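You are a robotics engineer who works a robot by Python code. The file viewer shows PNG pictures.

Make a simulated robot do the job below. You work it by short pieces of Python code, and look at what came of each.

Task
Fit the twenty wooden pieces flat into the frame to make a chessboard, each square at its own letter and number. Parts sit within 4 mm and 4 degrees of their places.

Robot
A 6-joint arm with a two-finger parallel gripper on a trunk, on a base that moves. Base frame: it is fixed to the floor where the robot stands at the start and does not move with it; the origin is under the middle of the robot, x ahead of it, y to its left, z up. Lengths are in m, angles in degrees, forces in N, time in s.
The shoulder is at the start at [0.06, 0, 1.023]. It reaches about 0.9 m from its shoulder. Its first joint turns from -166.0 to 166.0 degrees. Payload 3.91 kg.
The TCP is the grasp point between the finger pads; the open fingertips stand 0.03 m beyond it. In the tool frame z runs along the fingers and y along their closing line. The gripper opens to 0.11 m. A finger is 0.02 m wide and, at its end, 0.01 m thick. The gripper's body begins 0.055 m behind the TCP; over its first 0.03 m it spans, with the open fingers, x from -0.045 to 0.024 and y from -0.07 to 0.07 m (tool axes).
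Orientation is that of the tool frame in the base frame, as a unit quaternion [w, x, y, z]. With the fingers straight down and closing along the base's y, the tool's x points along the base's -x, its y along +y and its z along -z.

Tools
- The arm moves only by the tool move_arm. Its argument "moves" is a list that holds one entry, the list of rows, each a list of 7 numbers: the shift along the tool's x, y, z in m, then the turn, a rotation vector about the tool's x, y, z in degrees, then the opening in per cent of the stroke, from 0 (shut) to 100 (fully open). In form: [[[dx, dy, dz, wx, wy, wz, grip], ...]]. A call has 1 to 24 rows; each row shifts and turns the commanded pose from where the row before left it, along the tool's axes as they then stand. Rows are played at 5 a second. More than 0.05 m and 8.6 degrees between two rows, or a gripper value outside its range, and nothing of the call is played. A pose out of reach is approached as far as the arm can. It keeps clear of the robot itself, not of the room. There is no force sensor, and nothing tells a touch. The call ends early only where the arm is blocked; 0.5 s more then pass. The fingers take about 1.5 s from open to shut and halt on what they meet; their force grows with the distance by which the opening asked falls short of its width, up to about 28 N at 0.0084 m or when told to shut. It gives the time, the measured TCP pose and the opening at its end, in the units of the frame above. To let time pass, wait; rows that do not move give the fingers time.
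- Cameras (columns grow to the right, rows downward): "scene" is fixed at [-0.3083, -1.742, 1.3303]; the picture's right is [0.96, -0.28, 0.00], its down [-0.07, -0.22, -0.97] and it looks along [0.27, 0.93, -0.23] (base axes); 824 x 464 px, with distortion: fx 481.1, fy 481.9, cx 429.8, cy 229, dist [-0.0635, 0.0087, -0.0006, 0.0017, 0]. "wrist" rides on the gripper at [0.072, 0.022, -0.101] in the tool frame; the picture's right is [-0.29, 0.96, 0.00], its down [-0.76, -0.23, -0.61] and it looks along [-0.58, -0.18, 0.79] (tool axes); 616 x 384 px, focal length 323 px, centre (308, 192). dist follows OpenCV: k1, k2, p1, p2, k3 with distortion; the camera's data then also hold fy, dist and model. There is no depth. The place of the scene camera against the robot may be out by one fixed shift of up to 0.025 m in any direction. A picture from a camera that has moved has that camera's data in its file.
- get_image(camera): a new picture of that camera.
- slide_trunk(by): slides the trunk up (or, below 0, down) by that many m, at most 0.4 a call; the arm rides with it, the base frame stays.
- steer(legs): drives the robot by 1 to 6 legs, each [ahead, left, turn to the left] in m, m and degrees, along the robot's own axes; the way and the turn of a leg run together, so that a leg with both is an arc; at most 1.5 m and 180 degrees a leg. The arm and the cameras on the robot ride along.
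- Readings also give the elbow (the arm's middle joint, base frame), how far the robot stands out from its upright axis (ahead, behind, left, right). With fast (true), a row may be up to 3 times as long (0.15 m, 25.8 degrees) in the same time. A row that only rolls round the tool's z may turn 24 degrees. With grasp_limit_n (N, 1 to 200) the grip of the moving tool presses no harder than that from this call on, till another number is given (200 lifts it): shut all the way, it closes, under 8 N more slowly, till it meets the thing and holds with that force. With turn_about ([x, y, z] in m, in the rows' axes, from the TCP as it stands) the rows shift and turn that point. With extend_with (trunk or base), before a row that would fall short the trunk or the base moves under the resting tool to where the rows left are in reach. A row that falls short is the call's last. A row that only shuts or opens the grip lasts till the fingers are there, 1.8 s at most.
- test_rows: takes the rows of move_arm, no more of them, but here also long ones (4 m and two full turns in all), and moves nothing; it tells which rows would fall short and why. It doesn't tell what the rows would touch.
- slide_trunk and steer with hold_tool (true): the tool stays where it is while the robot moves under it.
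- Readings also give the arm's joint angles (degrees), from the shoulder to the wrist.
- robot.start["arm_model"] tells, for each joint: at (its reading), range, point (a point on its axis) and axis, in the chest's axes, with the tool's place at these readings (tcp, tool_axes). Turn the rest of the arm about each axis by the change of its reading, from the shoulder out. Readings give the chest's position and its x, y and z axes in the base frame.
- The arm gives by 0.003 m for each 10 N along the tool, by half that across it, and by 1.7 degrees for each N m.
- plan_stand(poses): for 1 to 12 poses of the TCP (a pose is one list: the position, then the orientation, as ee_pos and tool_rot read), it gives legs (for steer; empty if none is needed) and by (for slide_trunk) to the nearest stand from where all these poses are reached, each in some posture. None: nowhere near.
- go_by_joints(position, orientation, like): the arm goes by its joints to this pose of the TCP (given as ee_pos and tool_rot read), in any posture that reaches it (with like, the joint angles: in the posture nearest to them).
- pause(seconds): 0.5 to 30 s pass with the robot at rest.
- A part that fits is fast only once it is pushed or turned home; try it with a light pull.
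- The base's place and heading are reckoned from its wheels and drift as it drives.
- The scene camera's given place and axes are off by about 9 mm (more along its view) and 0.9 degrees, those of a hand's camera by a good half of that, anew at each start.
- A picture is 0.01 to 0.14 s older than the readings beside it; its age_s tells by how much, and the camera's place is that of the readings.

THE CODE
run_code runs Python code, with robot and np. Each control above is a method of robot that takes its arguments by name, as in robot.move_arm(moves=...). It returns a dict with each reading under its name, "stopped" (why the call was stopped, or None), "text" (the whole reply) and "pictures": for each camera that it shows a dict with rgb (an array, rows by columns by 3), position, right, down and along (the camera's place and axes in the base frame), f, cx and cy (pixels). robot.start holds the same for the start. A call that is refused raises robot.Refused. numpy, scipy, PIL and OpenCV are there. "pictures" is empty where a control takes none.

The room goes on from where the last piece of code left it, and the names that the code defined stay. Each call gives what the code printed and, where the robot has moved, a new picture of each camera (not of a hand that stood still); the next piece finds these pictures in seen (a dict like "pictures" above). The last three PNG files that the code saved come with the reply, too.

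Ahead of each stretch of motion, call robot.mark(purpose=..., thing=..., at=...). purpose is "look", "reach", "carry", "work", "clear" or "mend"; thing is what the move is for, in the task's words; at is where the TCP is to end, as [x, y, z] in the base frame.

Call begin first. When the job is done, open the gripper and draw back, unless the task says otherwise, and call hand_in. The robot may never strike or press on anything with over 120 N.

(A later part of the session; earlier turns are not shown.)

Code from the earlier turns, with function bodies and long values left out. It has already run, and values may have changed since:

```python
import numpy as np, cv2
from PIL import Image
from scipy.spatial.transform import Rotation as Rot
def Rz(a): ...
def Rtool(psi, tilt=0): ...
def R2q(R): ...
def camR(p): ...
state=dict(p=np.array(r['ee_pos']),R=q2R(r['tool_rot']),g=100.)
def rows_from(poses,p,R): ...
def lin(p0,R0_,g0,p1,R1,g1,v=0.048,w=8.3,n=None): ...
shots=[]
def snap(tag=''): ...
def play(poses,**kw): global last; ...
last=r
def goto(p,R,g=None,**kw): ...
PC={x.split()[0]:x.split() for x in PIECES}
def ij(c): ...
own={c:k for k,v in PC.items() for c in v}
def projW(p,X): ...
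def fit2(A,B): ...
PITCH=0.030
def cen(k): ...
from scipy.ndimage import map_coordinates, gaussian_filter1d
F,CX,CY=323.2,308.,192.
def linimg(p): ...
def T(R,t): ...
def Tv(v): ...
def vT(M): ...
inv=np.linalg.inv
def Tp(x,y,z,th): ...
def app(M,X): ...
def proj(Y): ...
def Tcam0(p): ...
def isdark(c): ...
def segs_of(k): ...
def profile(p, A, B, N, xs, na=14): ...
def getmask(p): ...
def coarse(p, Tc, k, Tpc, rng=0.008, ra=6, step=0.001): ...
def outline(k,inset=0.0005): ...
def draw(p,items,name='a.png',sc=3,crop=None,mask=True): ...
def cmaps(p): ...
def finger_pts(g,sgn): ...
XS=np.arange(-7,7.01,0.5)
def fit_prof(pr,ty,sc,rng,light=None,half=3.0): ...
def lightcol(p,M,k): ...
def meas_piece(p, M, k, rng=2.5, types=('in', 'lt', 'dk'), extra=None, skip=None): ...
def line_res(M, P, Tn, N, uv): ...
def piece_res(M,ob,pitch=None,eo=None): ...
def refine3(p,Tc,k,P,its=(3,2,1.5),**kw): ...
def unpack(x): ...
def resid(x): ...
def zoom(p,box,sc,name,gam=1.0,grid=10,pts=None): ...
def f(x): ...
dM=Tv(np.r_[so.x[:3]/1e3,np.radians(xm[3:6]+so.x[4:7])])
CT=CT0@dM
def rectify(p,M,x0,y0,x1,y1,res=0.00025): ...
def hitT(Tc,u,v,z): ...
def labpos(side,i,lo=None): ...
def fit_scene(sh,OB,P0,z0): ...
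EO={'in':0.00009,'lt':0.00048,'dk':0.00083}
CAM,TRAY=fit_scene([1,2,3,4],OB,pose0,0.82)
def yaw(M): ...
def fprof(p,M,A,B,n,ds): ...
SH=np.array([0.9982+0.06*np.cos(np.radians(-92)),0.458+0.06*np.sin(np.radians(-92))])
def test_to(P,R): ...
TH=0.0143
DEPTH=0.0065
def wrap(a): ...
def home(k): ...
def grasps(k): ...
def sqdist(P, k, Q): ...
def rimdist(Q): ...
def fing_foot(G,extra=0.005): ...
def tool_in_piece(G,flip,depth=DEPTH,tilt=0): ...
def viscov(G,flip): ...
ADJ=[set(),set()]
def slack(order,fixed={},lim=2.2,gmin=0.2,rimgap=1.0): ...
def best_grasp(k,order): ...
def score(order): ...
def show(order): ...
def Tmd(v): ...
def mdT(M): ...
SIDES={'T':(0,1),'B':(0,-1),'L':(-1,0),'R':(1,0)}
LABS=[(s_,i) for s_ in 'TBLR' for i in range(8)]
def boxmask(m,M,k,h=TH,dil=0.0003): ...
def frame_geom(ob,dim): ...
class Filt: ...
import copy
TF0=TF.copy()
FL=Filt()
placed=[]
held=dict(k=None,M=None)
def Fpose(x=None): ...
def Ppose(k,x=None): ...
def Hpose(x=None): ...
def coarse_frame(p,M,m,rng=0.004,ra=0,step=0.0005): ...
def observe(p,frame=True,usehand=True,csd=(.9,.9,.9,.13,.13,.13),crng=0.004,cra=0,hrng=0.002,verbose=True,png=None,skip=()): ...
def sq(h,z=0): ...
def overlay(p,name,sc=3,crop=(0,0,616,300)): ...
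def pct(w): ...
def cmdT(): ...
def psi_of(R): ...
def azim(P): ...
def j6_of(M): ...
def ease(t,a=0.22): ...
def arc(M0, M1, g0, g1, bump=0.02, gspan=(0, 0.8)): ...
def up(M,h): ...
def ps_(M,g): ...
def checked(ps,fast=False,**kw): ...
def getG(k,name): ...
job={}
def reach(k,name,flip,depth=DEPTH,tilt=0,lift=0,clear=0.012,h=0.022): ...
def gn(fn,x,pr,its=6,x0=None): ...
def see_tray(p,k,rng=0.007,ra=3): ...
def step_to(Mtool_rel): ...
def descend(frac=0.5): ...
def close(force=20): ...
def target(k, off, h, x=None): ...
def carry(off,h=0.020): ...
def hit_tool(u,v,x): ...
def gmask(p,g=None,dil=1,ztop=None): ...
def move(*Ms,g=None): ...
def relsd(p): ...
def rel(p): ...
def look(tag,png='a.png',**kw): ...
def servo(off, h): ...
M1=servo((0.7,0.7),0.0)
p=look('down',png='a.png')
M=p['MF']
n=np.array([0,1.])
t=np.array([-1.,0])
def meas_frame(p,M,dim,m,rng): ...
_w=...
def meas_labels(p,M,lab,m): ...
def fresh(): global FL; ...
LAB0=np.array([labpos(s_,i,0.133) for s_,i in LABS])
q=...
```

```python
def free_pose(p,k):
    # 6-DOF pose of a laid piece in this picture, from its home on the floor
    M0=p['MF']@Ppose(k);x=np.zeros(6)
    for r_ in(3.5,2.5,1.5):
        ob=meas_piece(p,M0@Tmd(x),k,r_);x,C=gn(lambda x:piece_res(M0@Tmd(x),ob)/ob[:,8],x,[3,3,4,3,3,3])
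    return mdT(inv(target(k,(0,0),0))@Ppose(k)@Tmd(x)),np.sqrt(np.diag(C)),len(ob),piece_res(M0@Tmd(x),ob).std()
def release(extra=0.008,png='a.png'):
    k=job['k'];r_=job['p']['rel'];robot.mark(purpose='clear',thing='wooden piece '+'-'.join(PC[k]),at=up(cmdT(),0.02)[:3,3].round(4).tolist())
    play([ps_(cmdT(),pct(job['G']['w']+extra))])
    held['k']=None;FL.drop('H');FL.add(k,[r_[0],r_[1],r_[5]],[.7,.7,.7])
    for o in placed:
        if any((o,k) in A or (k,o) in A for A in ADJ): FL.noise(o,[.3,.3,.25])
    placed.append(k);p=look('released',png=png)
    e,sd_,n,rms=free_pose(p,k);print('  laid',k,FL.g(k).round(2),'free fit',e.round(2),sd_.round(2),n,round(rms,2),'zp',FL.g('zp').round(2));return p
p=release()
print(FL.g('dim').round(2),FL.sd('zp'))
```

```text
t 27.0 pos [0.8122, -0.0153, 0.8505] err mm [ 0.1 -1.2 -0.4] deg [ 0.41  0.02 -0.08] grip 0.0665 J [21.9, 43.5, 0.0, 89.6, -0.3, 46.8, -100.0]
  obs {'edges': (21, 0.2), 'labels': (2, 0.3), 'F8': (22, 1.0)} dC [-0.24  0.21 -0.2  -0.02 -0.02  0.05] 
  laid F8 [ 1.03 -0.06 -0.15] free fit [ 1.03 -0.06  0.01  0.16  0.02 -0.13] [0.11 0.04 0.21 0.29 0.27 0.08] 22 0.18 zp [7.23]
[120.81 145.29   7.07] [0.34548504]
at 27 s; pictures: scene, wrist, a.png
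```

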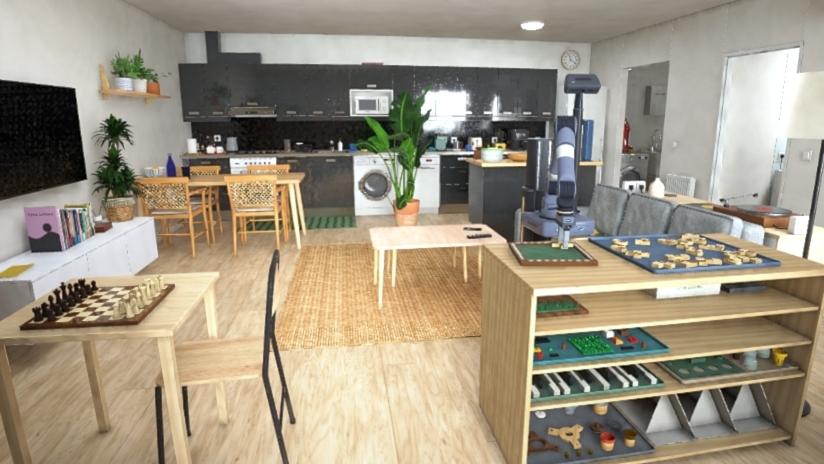

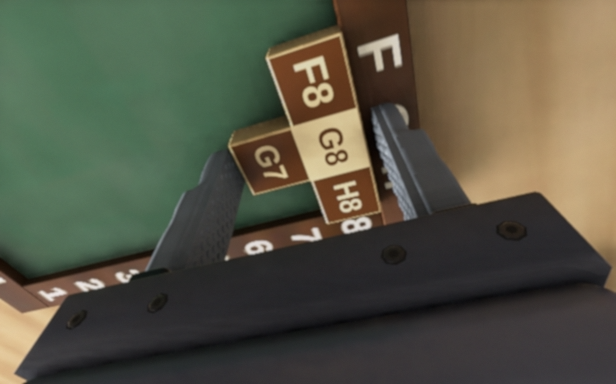

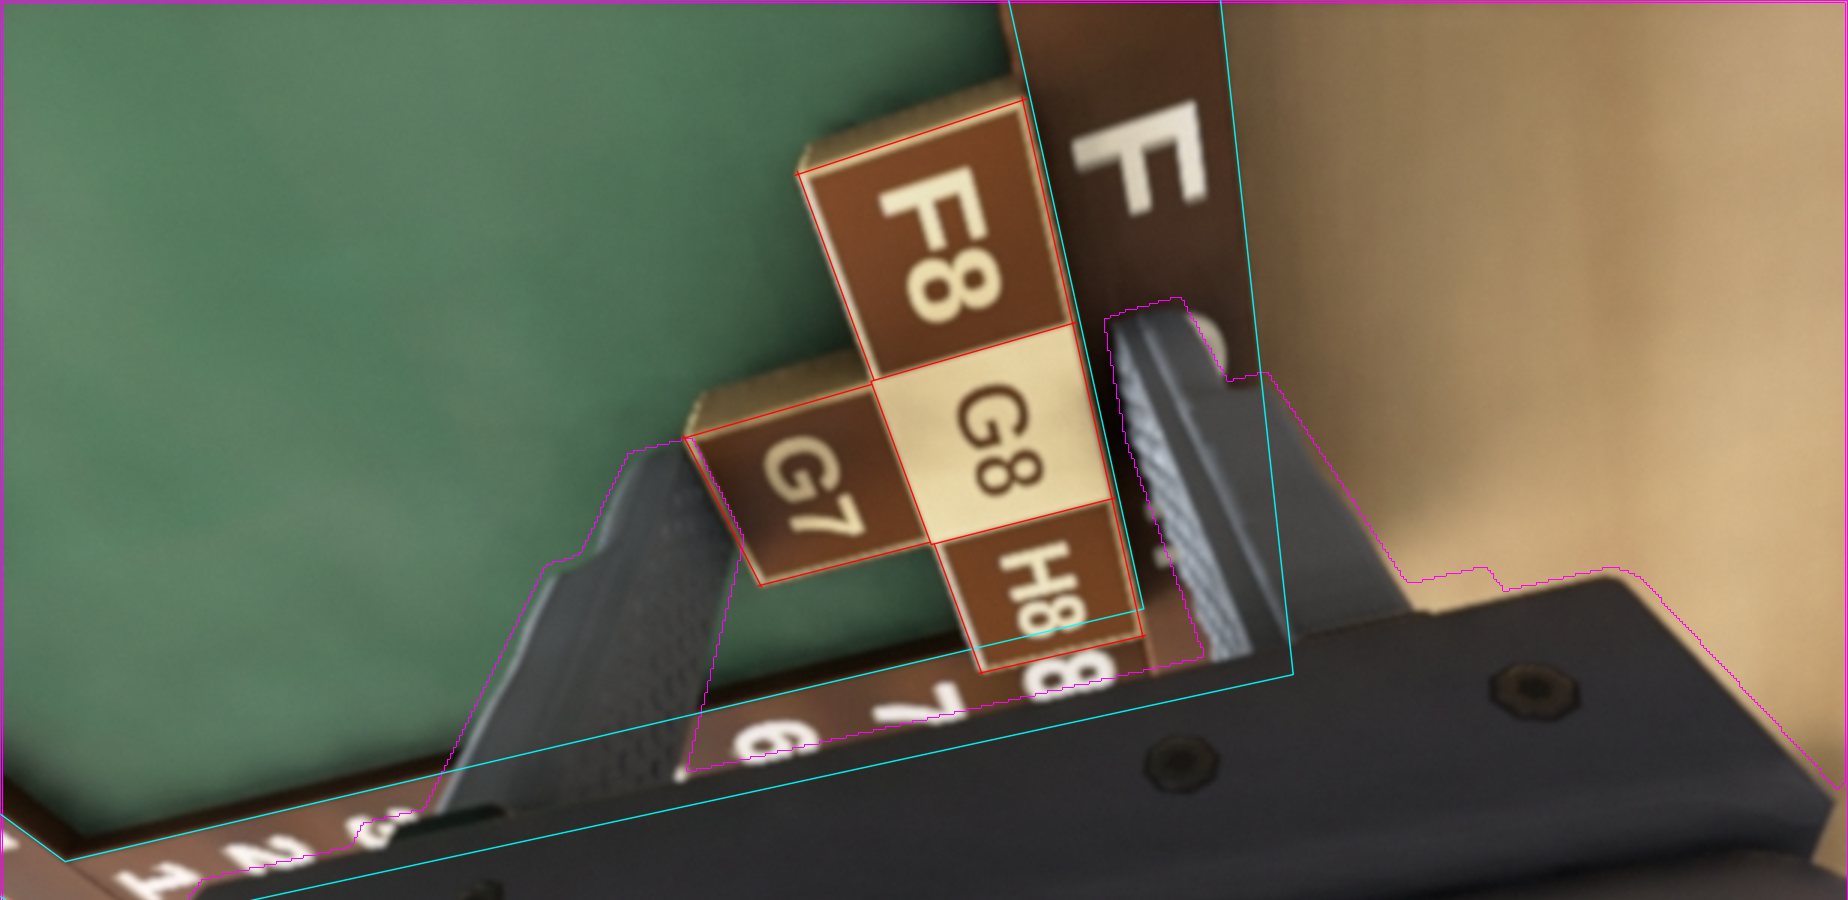

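```python
def arm_err(q,Tc=None):
    A=(Fpose()@inv(q['MF']) if Tc is None else Tc)@inv(CT);C=q['cmd']
    e=np.r_[(A[:3,3]-C[:3,3])*1e3,Rot.from_matrix(A[:3,:3]@C[:3,:3].T).as_rotvec(degrees=True)]
    R_=Rz(-azim(C[:3,3]));return np.r_[R_@e[:3],R_@e[3:]]   # radial, left, up
for q in shots[5:]:
    if q['tag'].startswith(('pre','low')): print(q['tag'],arm_err(q,TRAY['F8']@Tmd([4,3,0,0,0,0])@inv(q['tray'][1])).round(2),q['read']['joint angles'])
for i in(8,10,12,13): print(shots[i]['tag'],arm_err(shots[i]).round(2),shots[i]['read']['joint angles'],shots[i]['read']['time'],shots[i]['age_s'])
```

```text
pre F8 [ 1.7  -1.14 -0.6   0.36  0.1  -0.04] [-18.8, 63.3, 0.0, 45.3, 0.3, 71.5, -39.0]
low F8 [ 0.36 -1.54 -0.39  0.04  0.07 -0.06] [-19.5, 65.2, 0.0, 46.6, -0.5, 68.2, -38.0]
hover F8 [ 0.22  0.14 -0.26 -0.1   0.16 -0.01] [22.1, 42.1, 0.0, 88.4, -0.3, 49.5, -100.3] 24.5 0.022
in F8 [ 1.19 -0.18 -0.9  -0.13 -0.05 -0.  ] [22.3, 43.4, 0.0, 89.1, -0.2, 47.0, -100.5] 25.4 0.027
down F8 [ 2.02 -0.07  0.37 -0.09 -0.23 -0.12] [22.0, 43.3, 0.0, 89.9, -0.1, 46.1, -100.1] 26.1 0.03
released F8 [ 1.21  0.03 -0.36 -0.12  0.39 -0.09] [21.9, 43.5, 0.0, 89.6, -0.3, 46.8, -100.0] 27.0 0.034
at 27 s; pictures: none, as the robot has not moved
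```

```python
def tool_in_piece(G,flip,depth=DEPTH,tilt=0):
    psi=(90 if G['ax']==0 else 0)+180*flip;R=Rtool(psi,tilt)
    tip=np.array([*G['g'],-depth+0.01*abs(np.sin(np.radians(tilt)))])
    return T(R,tip-0.03*R[:,2])
TSH=np.array([0.0045,0.0003,0.0003])
def reach(k,name,flip,depth=DEPTH,tilt=0,lift=0.028,clear=0.012,h=0.018,dg=0):
    G=dict(getG(k,name));G['g']=G['g']+np.eye(2)[1-G['ax']]*dg
    job.clear();job.update(k=k,G=G,flip=flip,depth=depth,tilt=tilt,TP=tool_in_piece(G,flip,depth,tilt),op=pct(G['w']+clear))
    Mg=T(np.eye(3),TSH)@TRAY[k]@job['TP'];M1=up(Mg,depth+h);M0=cmdT()
    robot.mark(purpose='reach',thing='wooden piece '+'-'.join(PC[k]),at=Mg[:3,3].round(4).tolist())
    pre=[ps_(up(M0,0.008),state['g']),ps_(up(M0,lift),state['g'])] if lift else[]
    ps,fast=arc(up(M0,lift),M1,state['g'],job['op'],bump=0.025,gspan=(0.1,0.8));checked(pre+ps,fast)
    p=snap('pre '+k);p['cmd']=cmdT();job['pre']=p;job['Mpre']=see_tray(p,k);return p
def see_tray(p,k,rng=0.007,ra=3):
    Tc=Tcam0(p)@dM;P1,sc,vis=coarse(p,Tc,k,T(np.eye(3),TSH)@TRAY[k],rng=rng,ra=ra,step=max(0.0006,rng/12));M=M0=inv(Tc)@P1;x=np.zeros(6)
    for r_ in(3.5,2.5,1.5):
        ob=meas_piece(p,M,k,r_)
        x,C=gn(lambda x:piece_res(M0@Tmd(x),ob)/ob[:,8],x,[5,5,2,.2,.2,5]);M=M0@Tmd(x)
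    print('  tray',k,'score %.2f vis %.2f n %d rms %.2f'%(sc,vis,len(ob),piece_res(M,ob).std()),'world shift',(((Tc@M)[:3,3]-TRAY[k][:3,3])*1e3).round(1),round(wrap(yaw(Tc@M)-yaw(TRAY[k])),1))
    assert len(ob)>=6 and piece_res(M,ob).std()<0.4
    p['tray']=(k,M,ob);return M
def options(k,name,tilt=0):
    G=getG(k,name)
    for f in(0,1):
        TP=tool_in_piece(G,f,DEPTH,tilt);a=T(np.eye(3),TSH)@TRAY[k]@TP;b=Fpose()@target(k,(0,0),0)@TP
        w=lambda M:np.linalg.norm((M[:3,3]-0.205*M[:3,2])[:2]-SH)
        print(k,name,'flip',f,'j6 now %.0f pick %.0f place %.0f'%(j6_of(cmdT()),j6_of(a),j6_of(b)),'wrist dist %.3f %.3f'%(w(a),w(b)),'vis %d %.2f'%G['vis'][f])
options('H5','x:H6',7)
```

```text
H5 x:H6 flip 0 j6 now -100 pick 116 place 174 wrist dist 0.706 0.523 vis 11 0.16
H5 x:H6 flip 1 j6 now -100 pick -65 place -6 wrist dist 0.682 0.466 vis 11 0.16
at 27 s; pictures: none, as the robot has not moved
```

```python
p=reach('H5','x:H6',1,tilt=7)
def settle_test(k,Mref):
    global last
    for i in range(2):
        last=robot.pause(seconds=0.5);q=snap('settle '+k);q['cmd']=cmdT();M=see_tray(q,k)
        print('   tool moved by',mdT(CT@Mref@inv(M)@inv(CT)).round(2),last['joint angles'])
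    return M
job['Mpre']=settle_test('H5',job['Mpre'])
print(mdT(CT@job['Mpre']@job['TP']).round(2))
```

```text
t 31.2 pos [1.1697, -0.2735, 0.8685] err mm [ 1.1 -1.3 -1.2] deg [-0.13  0.1  -0.19] grip 0.0409 J [-14.4, 77.8, 0.0, 16.6, 6.5, 82.7, -67.6]
  tray H5 score 0.97 vis 1.00 n 18 rms 0.32 world shift [5.4 1.1 0.2] -0.1
  tray H5 score 0.97 vis 1.00 n 18 rms 0.31 world shift [5.5 1.1 0.3] -0.1
   tool moved by [ 0.06 -0.01 -0.04 -0.01  0.01 -0.01] [-14.4, 77.8, 0.0, 16.6, 6.5, 82.7, -67.6]
  tray H5 score 0.97 vis 1.00 n 18 rms 0.32 world shift [5.5 1.1 0.2] -0.1
   tool moved by [ 0.07  0.03 -0.16 -0.01  0.01 -0.01] [-14.4, 77.8, 0.0, 16.6, 6.5, 82.7, -67.6]
[ 1.    1.77 23.93 -0.11  0.12 -0.01]
at 32 s; pictures: scene, wrist
```

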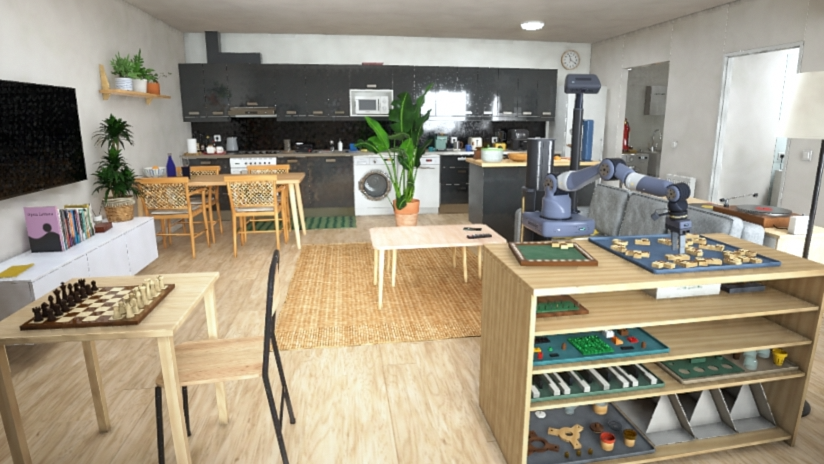

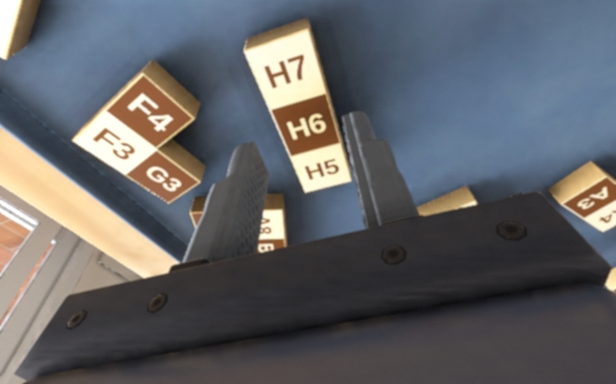

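```python
q=shots[-1];k,M,ob=q['tray'];r_=piece_res(M,ob)
for o,e in zip(ob,r_): print(o[:6].round(3),round(e,2),round(o[8],2))
print(lightcol(q,M,k))
zoom(q,(230,5,380,205),5,'a.png',grid=0);
```

```text
[ 0.    -1.    -1.     0.     1.    -0.006] -0.03 0.14
[ 0.    -1.    -1.     0.     1.     0.006] -0.07 0.14
[ 0.    -1.     0.    -1.     1.    -0.006] 0.27 0.14
[ 0.    -1.     0.    -1.     1.     0.006] 0.29 0.14
[ 0.     0.     1.     0.     2.    -0.006] -0.47 0.33
[0.    0.    1.    0.    2.    0.006] -0.42 0.36
[ 0.     0.    -1.     0.     2.    -0.006] 0.17 0.28
[ 0.     0.    -1.     0.     2.     0.006] 0.15 0.28
[ 0.     0.     0.     1.     0.    -0.006] 0.09 0.13
[0.    0.    0.    1.    0.    0.006] 0.09 0.13
[ 0.     0.     0.    -1.     0.    -0.006] -0.37 0.14
[ 0.     0.     0.    -1.     0.     0.006] -0.38 0.13
[ 0.     1.     1.     0.     1.    -0.006] 0.26 0.17
[0.    1.    1.    0.    1.    0.006] 0.25 0.17
[ 0.     1.    -1.     0.     1.    -0.006] 0.09 0.14
[ 0.     1.    -1.     0.     1.     0.006] 0.05 0.14
[ 0.     1.     0.     1.     1.    -0.006] -0.82 0.2
[0.    1.    0.    1.    1.    0.006] -0.51 0.2
[0.8671356  0.8199637  0.59243804]
at 32 s; pictures: a.png
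```

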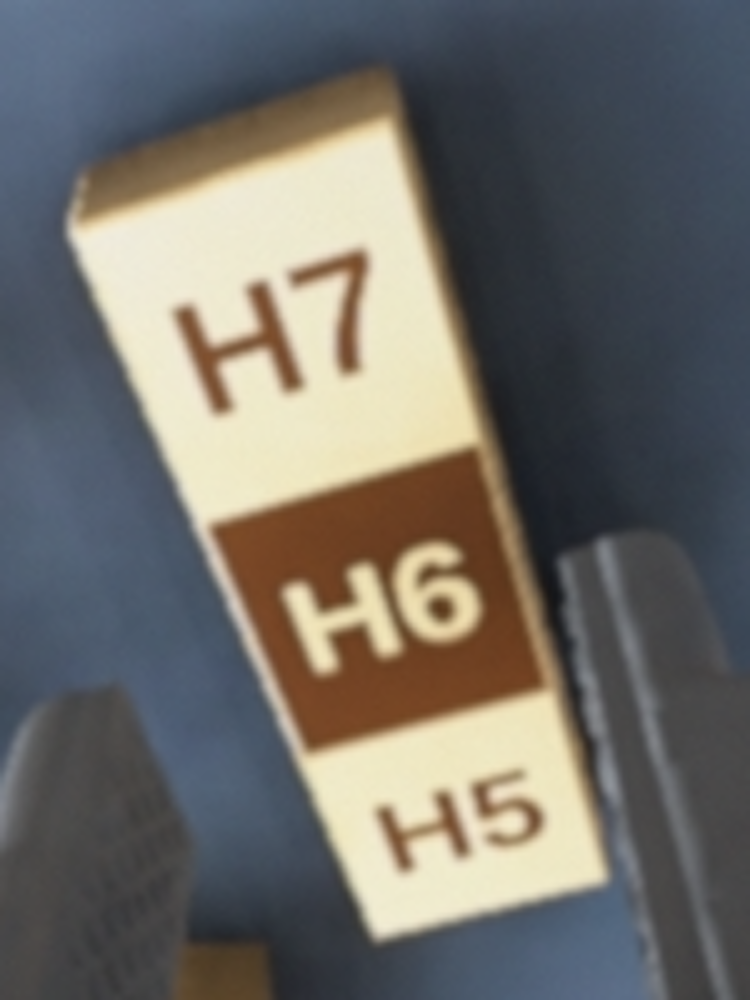

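```python
_mp=meas_piece
def meas_piece(p,M,k,rng=2.5,**kw):
    ob=_mp(p,M,k,rng,**kw)
    if len(ob): ob[:,8]+=(ob[:,4]>0)*0.07*F/1000/max(M[2,3],0.1)
    return ob
def descend():
    k=job['k'];M0=cmdT();W=M0@CT@job['Mpre']@job['TP'];g=state['g']
    tip=np.array([0,0,0.03]);da=wrap(psi_of(W[:3,:3])-psi_of(M0[:3,:3]))
    M1=T(Rz(da)@M0[:3,:3],[0,0,0]);M1[:3,3]=app(W,tip)-M1[:3,:3]@tip;H=M0[2,3]-M1[2,3]
    checked([ps_(up(M1,0.65*H),g),ps_(up(M1,0.2*H),g),ps_(M1,g)])
    p=snap('low '+k);p['cmd']=cmdT();job['low']=p
    M0=inv(CT)@inv(job['TP']);M,sc,vis=coarse(p,np.eye(4),k,M0,rng=0.003,ra=1.5,step=0.0005);x=mdT(inv(M0)@M)
    for r_ in(3.5,2.5,1.5):
        ob=meas_piece(p,M0@Tmd(x),k,r_);x,C=gn(lambda x:piece_res(M0@Tmd(x),ob)/ob[:,8],x,[5,5,2,.35,.35,3])
    job['Mlow']=M0@Tmd(x);p['tray']=(k,job['Mlow'],ob);e=mdT(CT@job['Mlow']@job['TP'])
    print('  low n %d rms %.2f'%(len(ob),piece_res(job['Mlow'],ob).std()),'tool-frame error',e.round(2))
    assert np.abs(e[:2]).max()<2.8 and abs(e[2])<1.6,e
    return p
descend();close()
p=carry((-2.5,-33.5),0.019)
```

```text
t 33.4 pos [1.1709, -0.2713, 0.8464] err mm [ 0.1 -0.6  0.6] deg [-0.13  0.1  -0.22] grip 0.0409 J [-14.6, 79.1, 0.0, 18.0, 6.5, 80.1, -67.7]
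  low n 18 rms 0.39 tool-frame error [ 0.4  -0.01  1.06 -0.21 -0.2  -0.05]
t 34.1 pos [1.1708, -0.2716, 0.8461] err mm [ 0.  -0.9  0.3] deg [ 0.09  0.08 -0.09] grip 0.0287 J [-14.6, 79.3, 0.0, 17.5, 6.5, 80.5, -67.7]
  obs {'held': (11, 1.2)} dC [0. 0. 0. 0. 0. 0.] ('H', array([-0.42,  0.11, -0.77, -0.62, -0.64,  0.22]), array([0.1 , 0.21, 0.31, 0.27, 0.52, 0.12]))
  in tool [ 0.47 -0.71  0.76 -0.67 -0.62 -0.14]
t 38.5 pos [0.8214, -0.0983, 0.8699] err mm [ 0.3 -1.8 -0.6] deg [0.13 0.21 0.35] grip 0.0285 J [17.3, 47.1, 0.0, 78.1, -0.5, 48.4, -5.5]
  obs {'held': (10, 1.3), 'edges': (23, 1.2), 'labels': (2, 1.2), 'F8': (3, 1.0)} dC [-0.16 -1.56 -0.8  -0.04 -0.17 -0.17] ('H', array([-0.22, -0.29, -1.29, -0.61, -0.58,  0.27]), array([0.1 , 0.17, 0.26, 0.24, 0.47, 0.11]))
  piece from home [ -1.83 -33.08  17.08   0.1    0.52   0.48] sd [0.22 0.34 0.51 0.27 0.48 0.12]
at 39 s; pictures: scene, wrist, a.png
```

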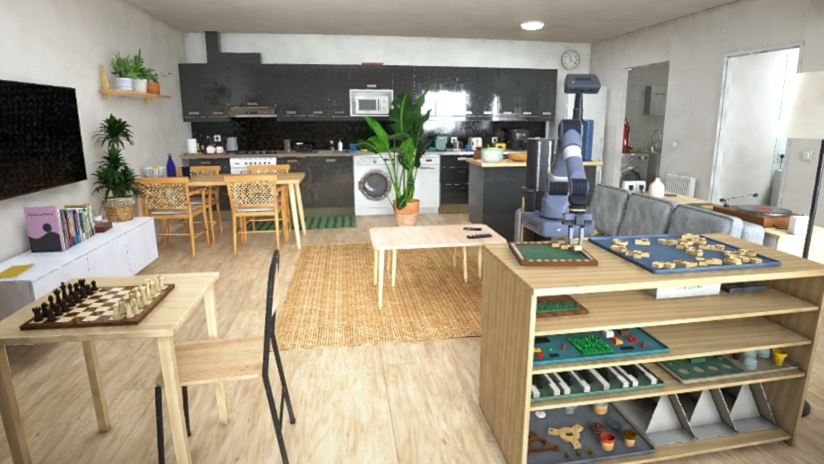

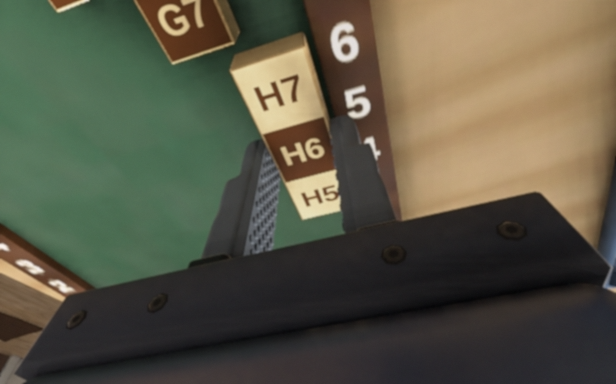

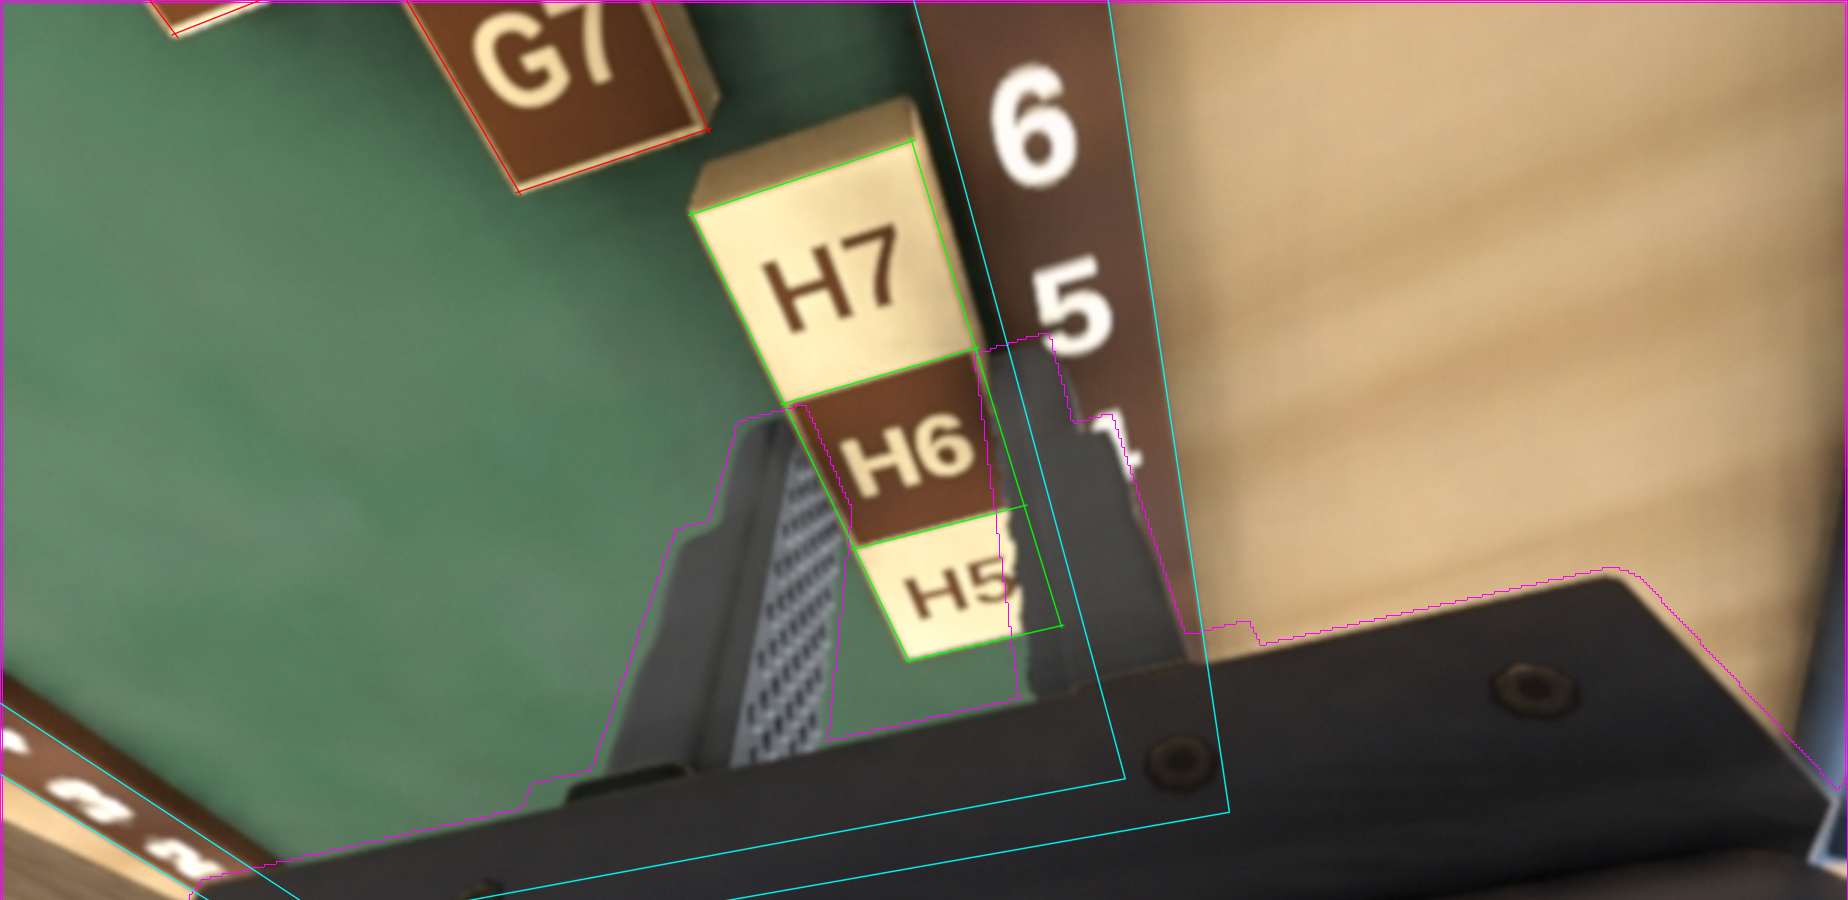

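```python
gone=['F8','H5']
def tray_cam(p,ks,Tc=None):
    # camera pose in the tray map from all lying pieces in view
    Tc=T(np.eye(3),-TSH)@Tcam0(p)@dM if Tc is None else Tc;x=np.zeros(6);m=getmask(p)
    ks=[k for k in ks if (lambda Y:Y[2]>0.05 and -40<proj(Y)[0]<656 and -60<proj(Y)[1]<330)((inv(Tc)@TRAY[k])[:3,3])]
    for r_ in(3.8,3,2,1.5):
        O={k:meas_piece(p,inv(Tc@Tmd(x))@TRAY[k],k,r_) for k in ks};O={k:o for k,o in O.items() if len(o)}
        x,C=gn(lambda x:np.concatenate([piece_res(inv(Tc@Tmd(x))@TRAY[k],o)/np.hypot(o[:,8],.2) for k,o in O.items()]),x,[3,3,3,.15,.15,.15],its=4)
    return Tc@Tmd(x),O,np.sqrt(np.diag(C))
rows=[]
for i,q in enumerate(shots):
    if q['tag'].split()[0] in('pre','low'):
        k=q['tag'].split()[1];ks=[o for o in PC if o!='F5' and(o!='F8' or k=='F8')]
        Tc,O,sd_=tray_cam(q,ks,TRAY[k]@inv(q['tray'][1]));q['traycam']=Tc
        print(q['tag'],{a:(len(o),round(float(piece_res(inv(Tc)@TRAY[a],o).std()),2)) for a,o in O.items()},sd_.round(2),'single-piece fit differs',mdT(inv(TRAY[k])@Tc@q['tray'][1]).round(2))
        for a,o in O.items():
            M=inv(Tc)@TRAY[a];cam=inv(M)[:3,3];r0=piece_res(M,o);r1=piece_res(M,o,eo=np.array([EO['in'],EO['lt'],EO['dk']])-0.001);sc=r0-r1
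            for oo,e,s_ in zip(o,r0,sc):
                P=oo[:2]*PITCH+oo[2:4]*0.0145;rows.append([oo[4],(cam[:2]-P)@oo[2:4]/cam[2],e/s_,abs(s_)])
rows=np.array(rows)
for t in range(3):
    for lo,hi in[(-3,-.8),(-.8,-.4),(-.4,0),(0,.4),(.4,.8),(.8,3)]:
        m=(rows[:,0]==t)&(rows[:,1]>=lo)&(rows[:,1]<hi)
        if m.sum(): print(t,lo,hi,m.sum(),'outward mm',np.median(rows[m,2]).round(2),rows[m,2].std().round(2))
```

```text
pre F8 {'A3': (7, 0.17), 'F8': (26, 0.14), 'H5': (6, 0.29), 'D7': (4, 0.07), 'F4': (11, 0.09)} [0.13 0.32 0.09 0.09 0.03 0.03] single-piece fit differs [ 0.06 -0.01 -0.13  0.01  0.09 -0.11]
low F8 {'A3': (2, 0.06), 'F8': (24, 0.17), 'H5': (3, 0.43), 'F4': (7, 0.19)} [0.2  0.33 0.2  0.12 0.07 0.04] single-piece fit differs [-0.02 -0.02  0.02  0.02  0.05 -0.14]
pre H5 {'A3': (7, 0.05), 'H5': (18, 0.29), 'F4': (20, 0.25), 'A7': (1, 0.0)} [0.17 0.31 0.12 0.09 0.04 0.03] single-piece fit differs [-0.15 -0.25 -0.47 -0.03 -0.02 -0.19]
low H5 {'A3': (2, 0.27), 'H5': (18, 0.36), 'F4': (20, 0.37)} [0.19 0.3  0.14 0.11 0.07 0.04] single-piece fit differs [-0.06 -0.23 -0.25 -0.19 -0.14 -0.15]
0 -3 -0.8 12 outward mm 0.17 0.11
0 -0.8 -0.4 5 outward mm 0.11 0.06
0 -0.4 0 2 outward mm 0.03 0.01
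0 0 0.4 8 outward mm -0.06 0.04
0 0.4 0.8 8 outward mm -0.03 0.02
0 0.8 3 1 outward mm -0.15 0.0
1 -3 -0.8 11 outward mm -0.27 0.11
1 -0.8 -0.4 3 outward mm -0.14 0.09
1 -0.4 0 16 outward mm -0.06 0.11
1 0 0.4 18 outward mm 0.17 0.2
1 0.4 0.8 3 outward mm -0.18 0.08
1 0.8 3 2 outward mm 0.09 0.05
2 -3 -0.8 6 outward mm -0.19 0.1
2 -0.8 -0.4 13 outward mm -0.04 0.05
2 -0.4 0 31 outward mm -0.0 0.08
2 0 0.4 14 outward mm -0.01 0.05
2 0.4 0.8 9 outward mm 0.04 0.04
2 0.8 3 14 outward mm 0.03 0.07
at 39 s; pictures: none, as the robot has not moved
```

```python
EZ=np.array([0.00014,-0.00015,-0.00005])
def piece_res(M,ob,pitch=None,eo=None):
    if eo is None: eo=np.array([EO['in'],EO['lt'],EO['dk']])
    n=ob[:,2:4];t=np.c_[-n[:,1],n[:,0]];ty=ob[:,4].astype(int)
    P=ob[:,:2]*PITCH+n*(PITCH/2-eo[ty])[:,None]+t*ob[:,5:6]
    return line_res(M,np.c_[P,EZ[ty]],np.c_[t,np.zeros(len(ob))],None,ob[:,6:8])
def meas_piece(p,M,k,rng=2.5,**kw):
    ob=_mp(p,M,k,rng,**kw)
    if len(ob):
        cam=inv(M)[:3,3];P=ob[:,:2]*PITCH+ob[:,2:4]*0.0145;ta=((cam[:2]-P)*ob[:,2:4]).sum(1)/cam[2];sc=F/1000/max(M[2,3],0.1)
        ob[:,8]+=np.array([0.01,0.07,0.02])[ob[:,4].astype(int)]*sc+((ob[:,4]==1)&(ta>-0.02)&(ta<0.2))*0.15*sc
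    return ob
ICT=inv(CT)
def Hpose(x=None): return ICT@Tmd(FL.g('H',x))@inv(held['TP'])
def Hpar(M): return mdT(CT@M@held['TP'])
SNAP=[]
def observe(p,frame=True,usehand=True,csd=(1.0,1.0,1.0,.15,.15,.15),crng=0.004,cra=0,hrng=0.0015,verbose=True,png=None,skip=()):
    SNAP.append(copy.deepcopy(FL));del SNAP[:-12]
    Tc0=Tcam0(p)@dM;FL.add('C',np.zeros(6),csd);x=FL.x.copy();I=FL.ix;hk=held['k']
    Cam=lambda x:Tc0@Tmd(FL.g('C',x));MF=lambda x:inv(Cam(x))@Fpose(x)
    for it,rng in enumerate((3.8,3.0,2.0,1.6)):
        gs=[];info={};mh=np.zeros((384,616),np.uint8)
        if hk: mh=cv2.dilate(boxmask(mh,Hpose(x),hk),np.ones((3,3),np.uint8))
        if hk and usehand:
            ob=meas_piece(p,Hpose(x),hk,min(rng,3.0 if not frame else 2.0))
            if len(ob): gs.append((I['H'],lambda x,ob=ob:piece_res(Hpose(x),ob)/ob[:,8]));info['held']=gs[-1][1]
        if frame:
            m0=getmask(p)|mh
            if it==0 and crng:
                D=coarse_frame(p,MF(x),m0,crng,cra,max(0.0005,crng/12))
                if crng>0.006: x[I['F']]=mdT(inv(TF0)@Fpose(x)@D)
                else: x[I['C']]=mdT(inv(Tc0)@Fpose(x)@inv(MF(x)@D))
            m=np.zeros((384,616),np.uint8);M=MF(x);pm={}
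            for k in placed: boxmask(m,M@Ppose(k,x),k)
            m=m0|cv2.dilate(m,np.ones((3,3),np.uint8));cf=np.r_[I['C'],I['F']]
            ob=meas_frame(p,M,FL.g('dim',x),m,rng)
            if len(ob): gs.append((np.r_[cf,I['dim']],lambda x,ob=ob:line_res(MF(x),*frame_geom(ob,FL.g('dim',x)),None,ob[:,4:6])/ob[:,6]));info['edges']=gs[-1][1];p['fob']=ob
            ob=meas_labels(p,M,None,m)
            if len(ob):
                q=ob[:,0].astype(int)
                gs.append((np.r_[cf,I['lab'][2*q],I['lab'][2*q+1]],lambda x,ob=ob,q=q:((proj(app(MF(x),np.c_[LAB0[q]+FL.g('lab',x).reshape(-1,2)[q]/1e3,np.zeros(len(q))]))-ob[:,1:3])/ob[:,3:4]).ravel()));info['labels']=gs[-1][1]
            for k in placed:
                if k in skip: continue
                def nb(c,n):
                    a,b=np.round(c+cen(k)+n).astype(int);return 0<=a<8 and 0<=b<8 and own[chr(65+a)+str(b+1)] in placed and own[chr(65+a)+str(b+1)]!=k
                ob=meas_piece(p,M@Ppose(k,x),k,rng,extra=mh,skip=lambda c,n,ty:ty=='lt' and nb(c,n))
                for o in ob:
                    if nb(o[:2],o[2:4]): o[8]+=0.3
                if len(ob): gs.append((np.r_[cf,I[k],I['zp']],lambda x,ob=ob,k=k:piece_res(MF(x)@Ppose(k,x),ob)/ob[:,8]));info[k]=gs[-1][1]
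        x,P=FL.solve(gs,x)
    FL.x,FL.P=x,P;p['cam']=Cam(x);p['MF']=MF(x);p['dC']=FL.g('C').copy()
    if hk: p['H']=Hpose()
    if verbose: print('  obs',' '.join('%s:%d/%.1f'%(k,len(f(x)),np.sqrt(np.mean(f(x)**2))) for k,f in info.items()),('dC %s'%FL.g('C').round(2)) if frame else'',('H %s'%FL.g('H').round(2)) if hk else '')
    if png: overlay(p,png)
    return p
def low_fit(p,k,TP):
    # the piece between the open fingers; tilt from the readings (the tray is level)
    Tc=Tcam0(p)@dM;W=Tc@ICT@inv(TP);M0=inv(Tc)@Tp(*W[:3,3],yaw(W));M,sc,vis=coarse(p,np.eye(4),k,M0,rng=0.003,ra=1.5,step=0.0005);x=mdT(inv(M0)@M)
    for r_ in(3.5,2.5,1.5):
        ob=meas_piece(p,M0@Tmd(x),k,r_);x,C=gn(lambda x:piece_res(M0@Tmd(x),ob)/ob[:,8],x,[5,5,2,.15,.15,3])
    return M0@Tmd(x),ob
HP=np.array([-0.4,-0.2,0.0])   # usual y, roll and yaw of a held piece in the tool
def grab(k,TP,Mlow):
    held.update(k=k,TP=TP);h=Hpar(Mlow);h[1]=HP[0];h[3]=0.5*(h[3]+HP[1]);h[5]=HP[2];FL.add('H',h,[.5,.2,.4,.2,.25,.12])
print([(i,q['tag']) for i,q in enumerate(shots) if i>11])
fresh();held['k']=None;placed.clear();job_=dict(job)
for i in(0,1,4): observe(shots[i])
job['k']='F8';TP8=tool_in_piece(getG('F8','y:G8+G7'),0);M,ob=low_fit(shots[6],'F8',TP8);print(mdT(CT@M@TP8).round(2),piece_res(M,ob).std());grab('F8',TP8,M);observe(shots[7],frame=False);FL.noise('H',[.1,.05,.1,.1,.15,.05])
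for i in(8,10,12): q=observe(shots[i]);q['rel']=rel(q);print(q['tag'],q['rel'].round(2))
held['k']=None;FL.drop('H');FL.add('F8',q['rel'][[0,1,5]],.7);placed.append('F8');observe(shots[13]);print(FL.g('F8').round(2),FL.g('zp'),FL.g('dim'))
job.update(job_);M,ob=low_fit(job['low'],'H5',job['TP']);print(mdT(CT@M@job['TP']).round(2),piece_res(M,ob).std());grab('H5',job['TP'],M);observe(job['closed'],frame=False);FL.noise('H',[.1,.05,.1,.1,.15,.05])
q=observe(job['p'],png='a.png');q['rel']=rel(q);print(q['rel'].round(2),relsd(q).round(2),FL.g('F8').round(2),FL.g('zp'),FL.g('dim'),FL.g('F').round(2))
```

```text
[(12, 'down F8'), (13, 'released F8'), (14, 'pre H5'), (15, 'settle H5'), (16, 'settle H5'), (17, 'low H5'), (18, 'closed H5'), (19, 'hover H5')]
  obs edges:27/0.7 labels:10/0.2 dC [ 0.09  0.1  -0.11 -0.03 -0.01 -0.03] 
  obs edges:16/0.8 labels:2/0.6 dC [-0.04 -0.03 -0.11 -0.   -0.03  0.01] 
  obs edges:13/0.9 labels:8/0.2 dC [-0.07  0.27 -0.28 -0.05 -0.03  0.06] 
[-1.32 -0.33  0.25 -0.27 -0.28 -0.07] 0.12708039045775166
  obs held:19/0.3  H [-1.36 -0.44  0.29 -0.16 -0.26 -0.02]
  obs held:18/0.2 edges:32/0.2 labels:8/0.7 dC [-0.44  0.27  0.05 -0.08 -0.12 -0.05] H [-1.36 -0.42  0.24 -0.15 -0.22 -0.01]
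hover F8 [-0.95 -2.54 16.52  0.05 -0.1  -0.02]
  obs held:18/0.2 edges:25/0.2 labels:2/0.2 dC [-1.15  0.94  0.73 -0.11 -0.06  0.02] H [-1.35 -0.41  0.2  -0.14 -0.18 -0.  ]
in F8 [-1.91 -2.17  3.41 -0.38 -0.04  0.01]
  obs held:19/0.2 edges:24/0.2 labels:2/0.2 dC [ 0.47 -0.3  -0.53 -0.02 -0.01 -0.  ] H [-1.35 -0.41  0.18 -0.13 -0.17 -0.  ]
down F8 [ 0.96 -0.09  1.16 -0.56 -0.02 -0.13]
  obs edges:21/0.2 labels:2/0.3 F8:22/0.5 dC [-0.31  0.18 -0.21 -0.03  0.01  0.05] 
[ 1.02 -0.05 -0.09] [7.17621332] [120.80680764 145.27683054   7.06556109]
[ 0.55  0.2   0.73  0.    0.05 -0.01] 0.2729944852259057
  obs held:11/0.7  H [ 0.42 -0.41  0.59 -0.09 -0.07 -0.02]
  obs held:10/1.3 edges:23/1.2 labels:2/1.2 F8:3/0.8 dC [-0.02 -1.7  -0.73 -0.06 -0.2  -0.2 ] H [ 0.19 -0.33  0.97 -0.2  -0.14 -0.06]
[ -1.92 -32.7   17.19   0.57   0.94   0.3 ] [0.2  0.32 0.5  0.22 0.22 0.1 ] [ 0.39 -0.03 -0.14] [7.8284966] [120.7259346  145.42051232   7.03138113] [-0.29  0.93 -0.64  0.06  0.09 -0.18]
at 39 s; pictures: a.png
```

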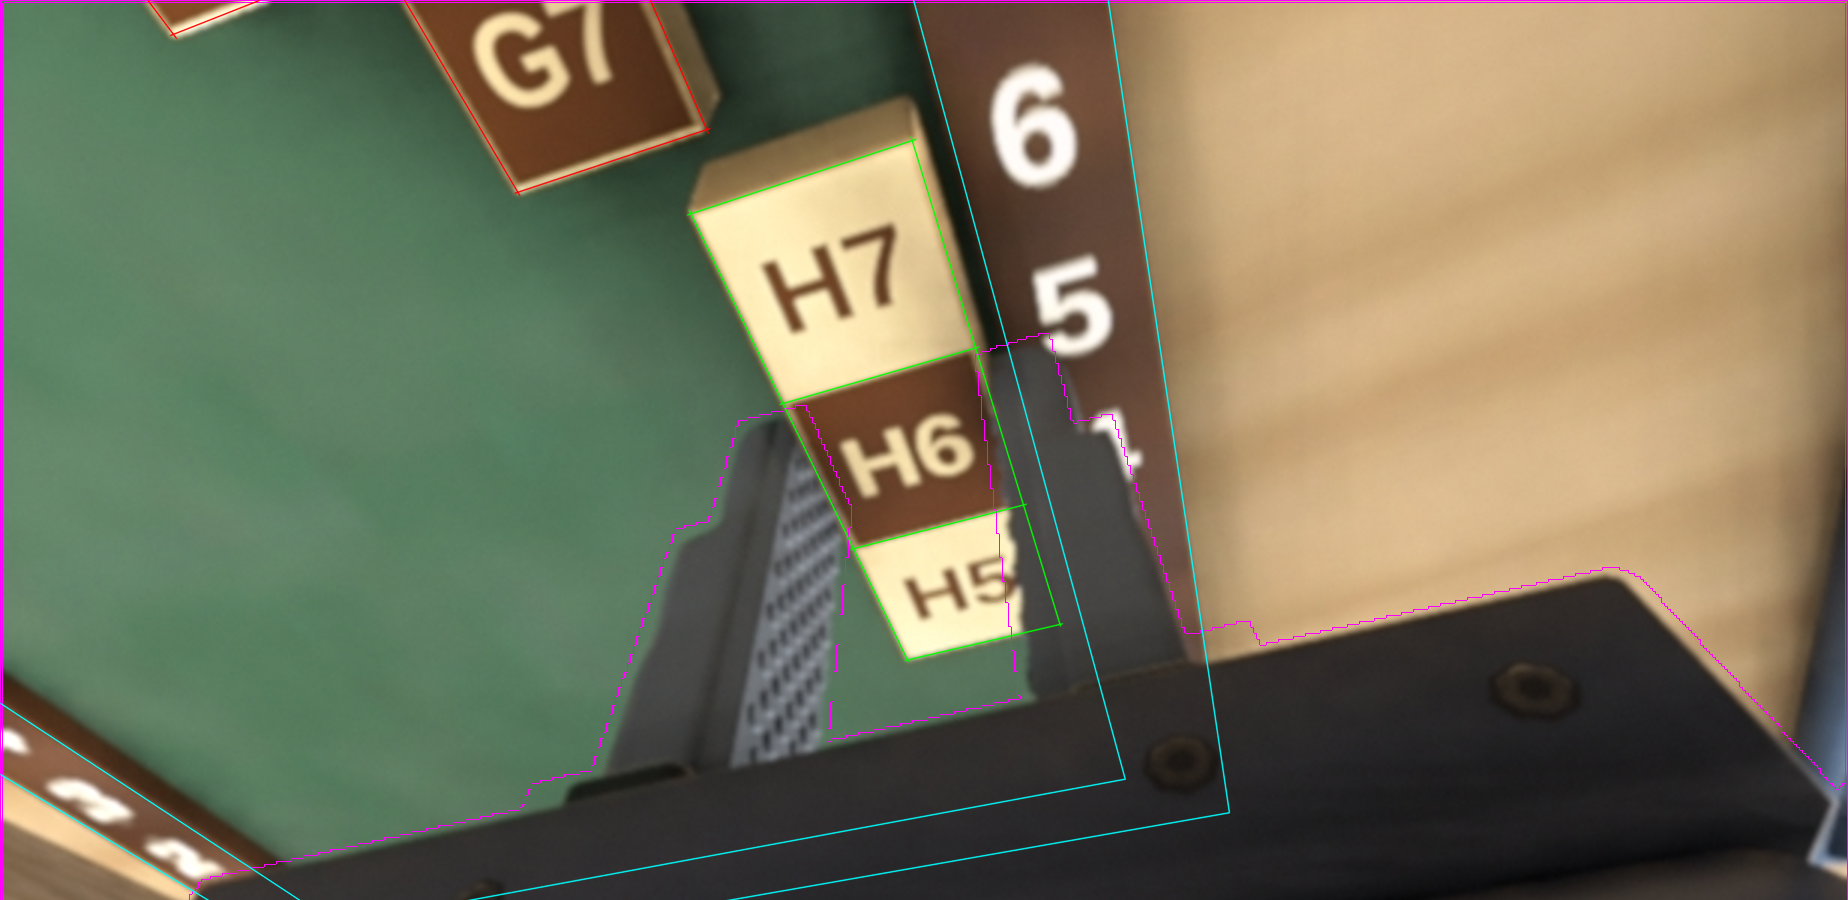

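```python
q=job['p'];ob=q['fob'];r_=line_res(q['MF'],*frame_geom(ob,FL.g('dim')),None,ob[:,4:6])
for o,e in zip(ob,r_): print(o.round(3),round(e,2))
ob=meas_piece(q,q['H'],'H5',2);r_=piece_res(q['H'],ob)
for o,e in zip(ob,r_): print(o.round(3),round(e,2))
print(inv(q['MF'])[:3,3]);print(FL.g('lab').reshape(-1,2).round(1).tolist())
Image.fromarray(np.hstack([zoom(q,(220,0,410,230),5,None,0.8,grid=0),zoom(q,(0,185,95,300),10,None,0.8,grid=0)])).save('a.png')
```

```text
[ -1.      0.      0.      0.049  21.605 271.181   0.182] -0.21
[ -1.      0.      0.      0.063  36.777 280.235   0.173] -0.1
[ -1.      0.      0.      0.077  50.847 288.773   0.179] -0.13
[ -1.      0.      2.      0.021  15.088 243.645   0.27 ] 0.38
[ -1.      0.      2.      0.035  31.986 254.65    0.275] 0.47
[ -1.      0.      2.      0.049  47.686 264.729   0.27 ] 0.68
[ -1.      0.      2.      0.063  62.323 273.97    0.279] 1.0
[ -1.      0.      3.      0.021  21.081 236.138   0.544] 0.03
[ -1.      0.      3.      0.035  37.316 247.32    0.536] -0.01
[ -1.      0.      3.      0.049  52.399 257.624   0.529] 0.03
[ -1.      0.      3.      0.063  66.429 267.176   0.537] 0.08
[ -1.      0.      3.      0.077  79.44  276.159   0.532] 0.03
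[  1.      0.      0.     -0.049 396.953 187.365   0.159] -0.02
[  1.      0.      0.     -0.035 394.442 170.671   0.162] -0.0
[  1.      0.      0.     -0.021 391.713 152.254   0.161] -0.02
[  1.      0.      0.     -0.007 388.611 131.849   0.161] 0.04
[  1.      0.      0.      0.007 385.072 109.116   0.16 ] 0.19
[  1.      0.      0.      0.021 381.519  83.554   0.162] -0.07
[  1.      0.      0.      0.035 377.325  54.704   0.172] -0.17
[  1.      0.      0.      0.049 372.563  21.853   0.168] -0.31
[  1.      0.      1.      0.021 330.615  97.991   0.246] 0.16
[  1.      0.      1.      0.035 323.344  70.922   0.249] 0.07
[  1.      0.      1.      0.049 314.933  40.267   0.242] 0.15
[  0.     -1.     -1.      0.      1.     -0.006 290.221 194.264   0.304] 0.37
[  0.     -1.     -1.      0.      1.      0.006 297.499 209.318   0.308] 0.34
[  0.     -1.      0.     -1.      1.     -0.006 316.596 215.759   0.307] 0.15
[  0.      0.      0.      1.      0.     -0.006 305.552 121.243   0.157] -0.14
[  0.      0.      0.     -1.      0.     -0.006 300.313 178.314   0.154] -0.06
[  0.      1.      1.      0.      1.      0.006 309.253  68.375   0.707] 1.07
[  0.      1.     -1.      0.      1.     -0.006 239.924  90.328   0.301] 0.51
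[  0.      1.     -1.      0.      1.      0.006 252.442 116.055   0.297] 0.53
[  0.      1.      0.      1.      1.     -0.006 281.517  53.991   0.308] 0.52
[  0.      1.      0.      1.      1.      0.006 250.993  64.094   0.314] 0.52
[0.12874906 0.09710187 0.14543965]
[[0.4, 0.3], [-0.0, 0.7], [-0.5, 0.7], [-0.2, 0.7], [0.0, -0.1], [-1.0, 1.4], [0.0, -0.1], [0.0, -0.1], [0.4, 0.5], [-0.0, 0.9], [-0.5, 0.9], [-0.2, 0.9], [0.0, 0.1], [-1.0, 1.6], [0.0, 0.1], [0.0, 0.1], [-0.1, -1.0], [-0.0, -0.6], [0.1, -0.2], [0.3, -0.5], [0.1, 0.0], [-0.3, -0.5], [0.1, 0.0], [0.1, 0.6], [-0.2, -1.0], [-0.2, -0.7], [-0.1, -0.2], [0.1, -0.5], [-0.1, 0.0], [-0.5, -0.5], [-0.1, 0.0], [-0.1, 0.6]]
at 39 s; pictures: a.png
```

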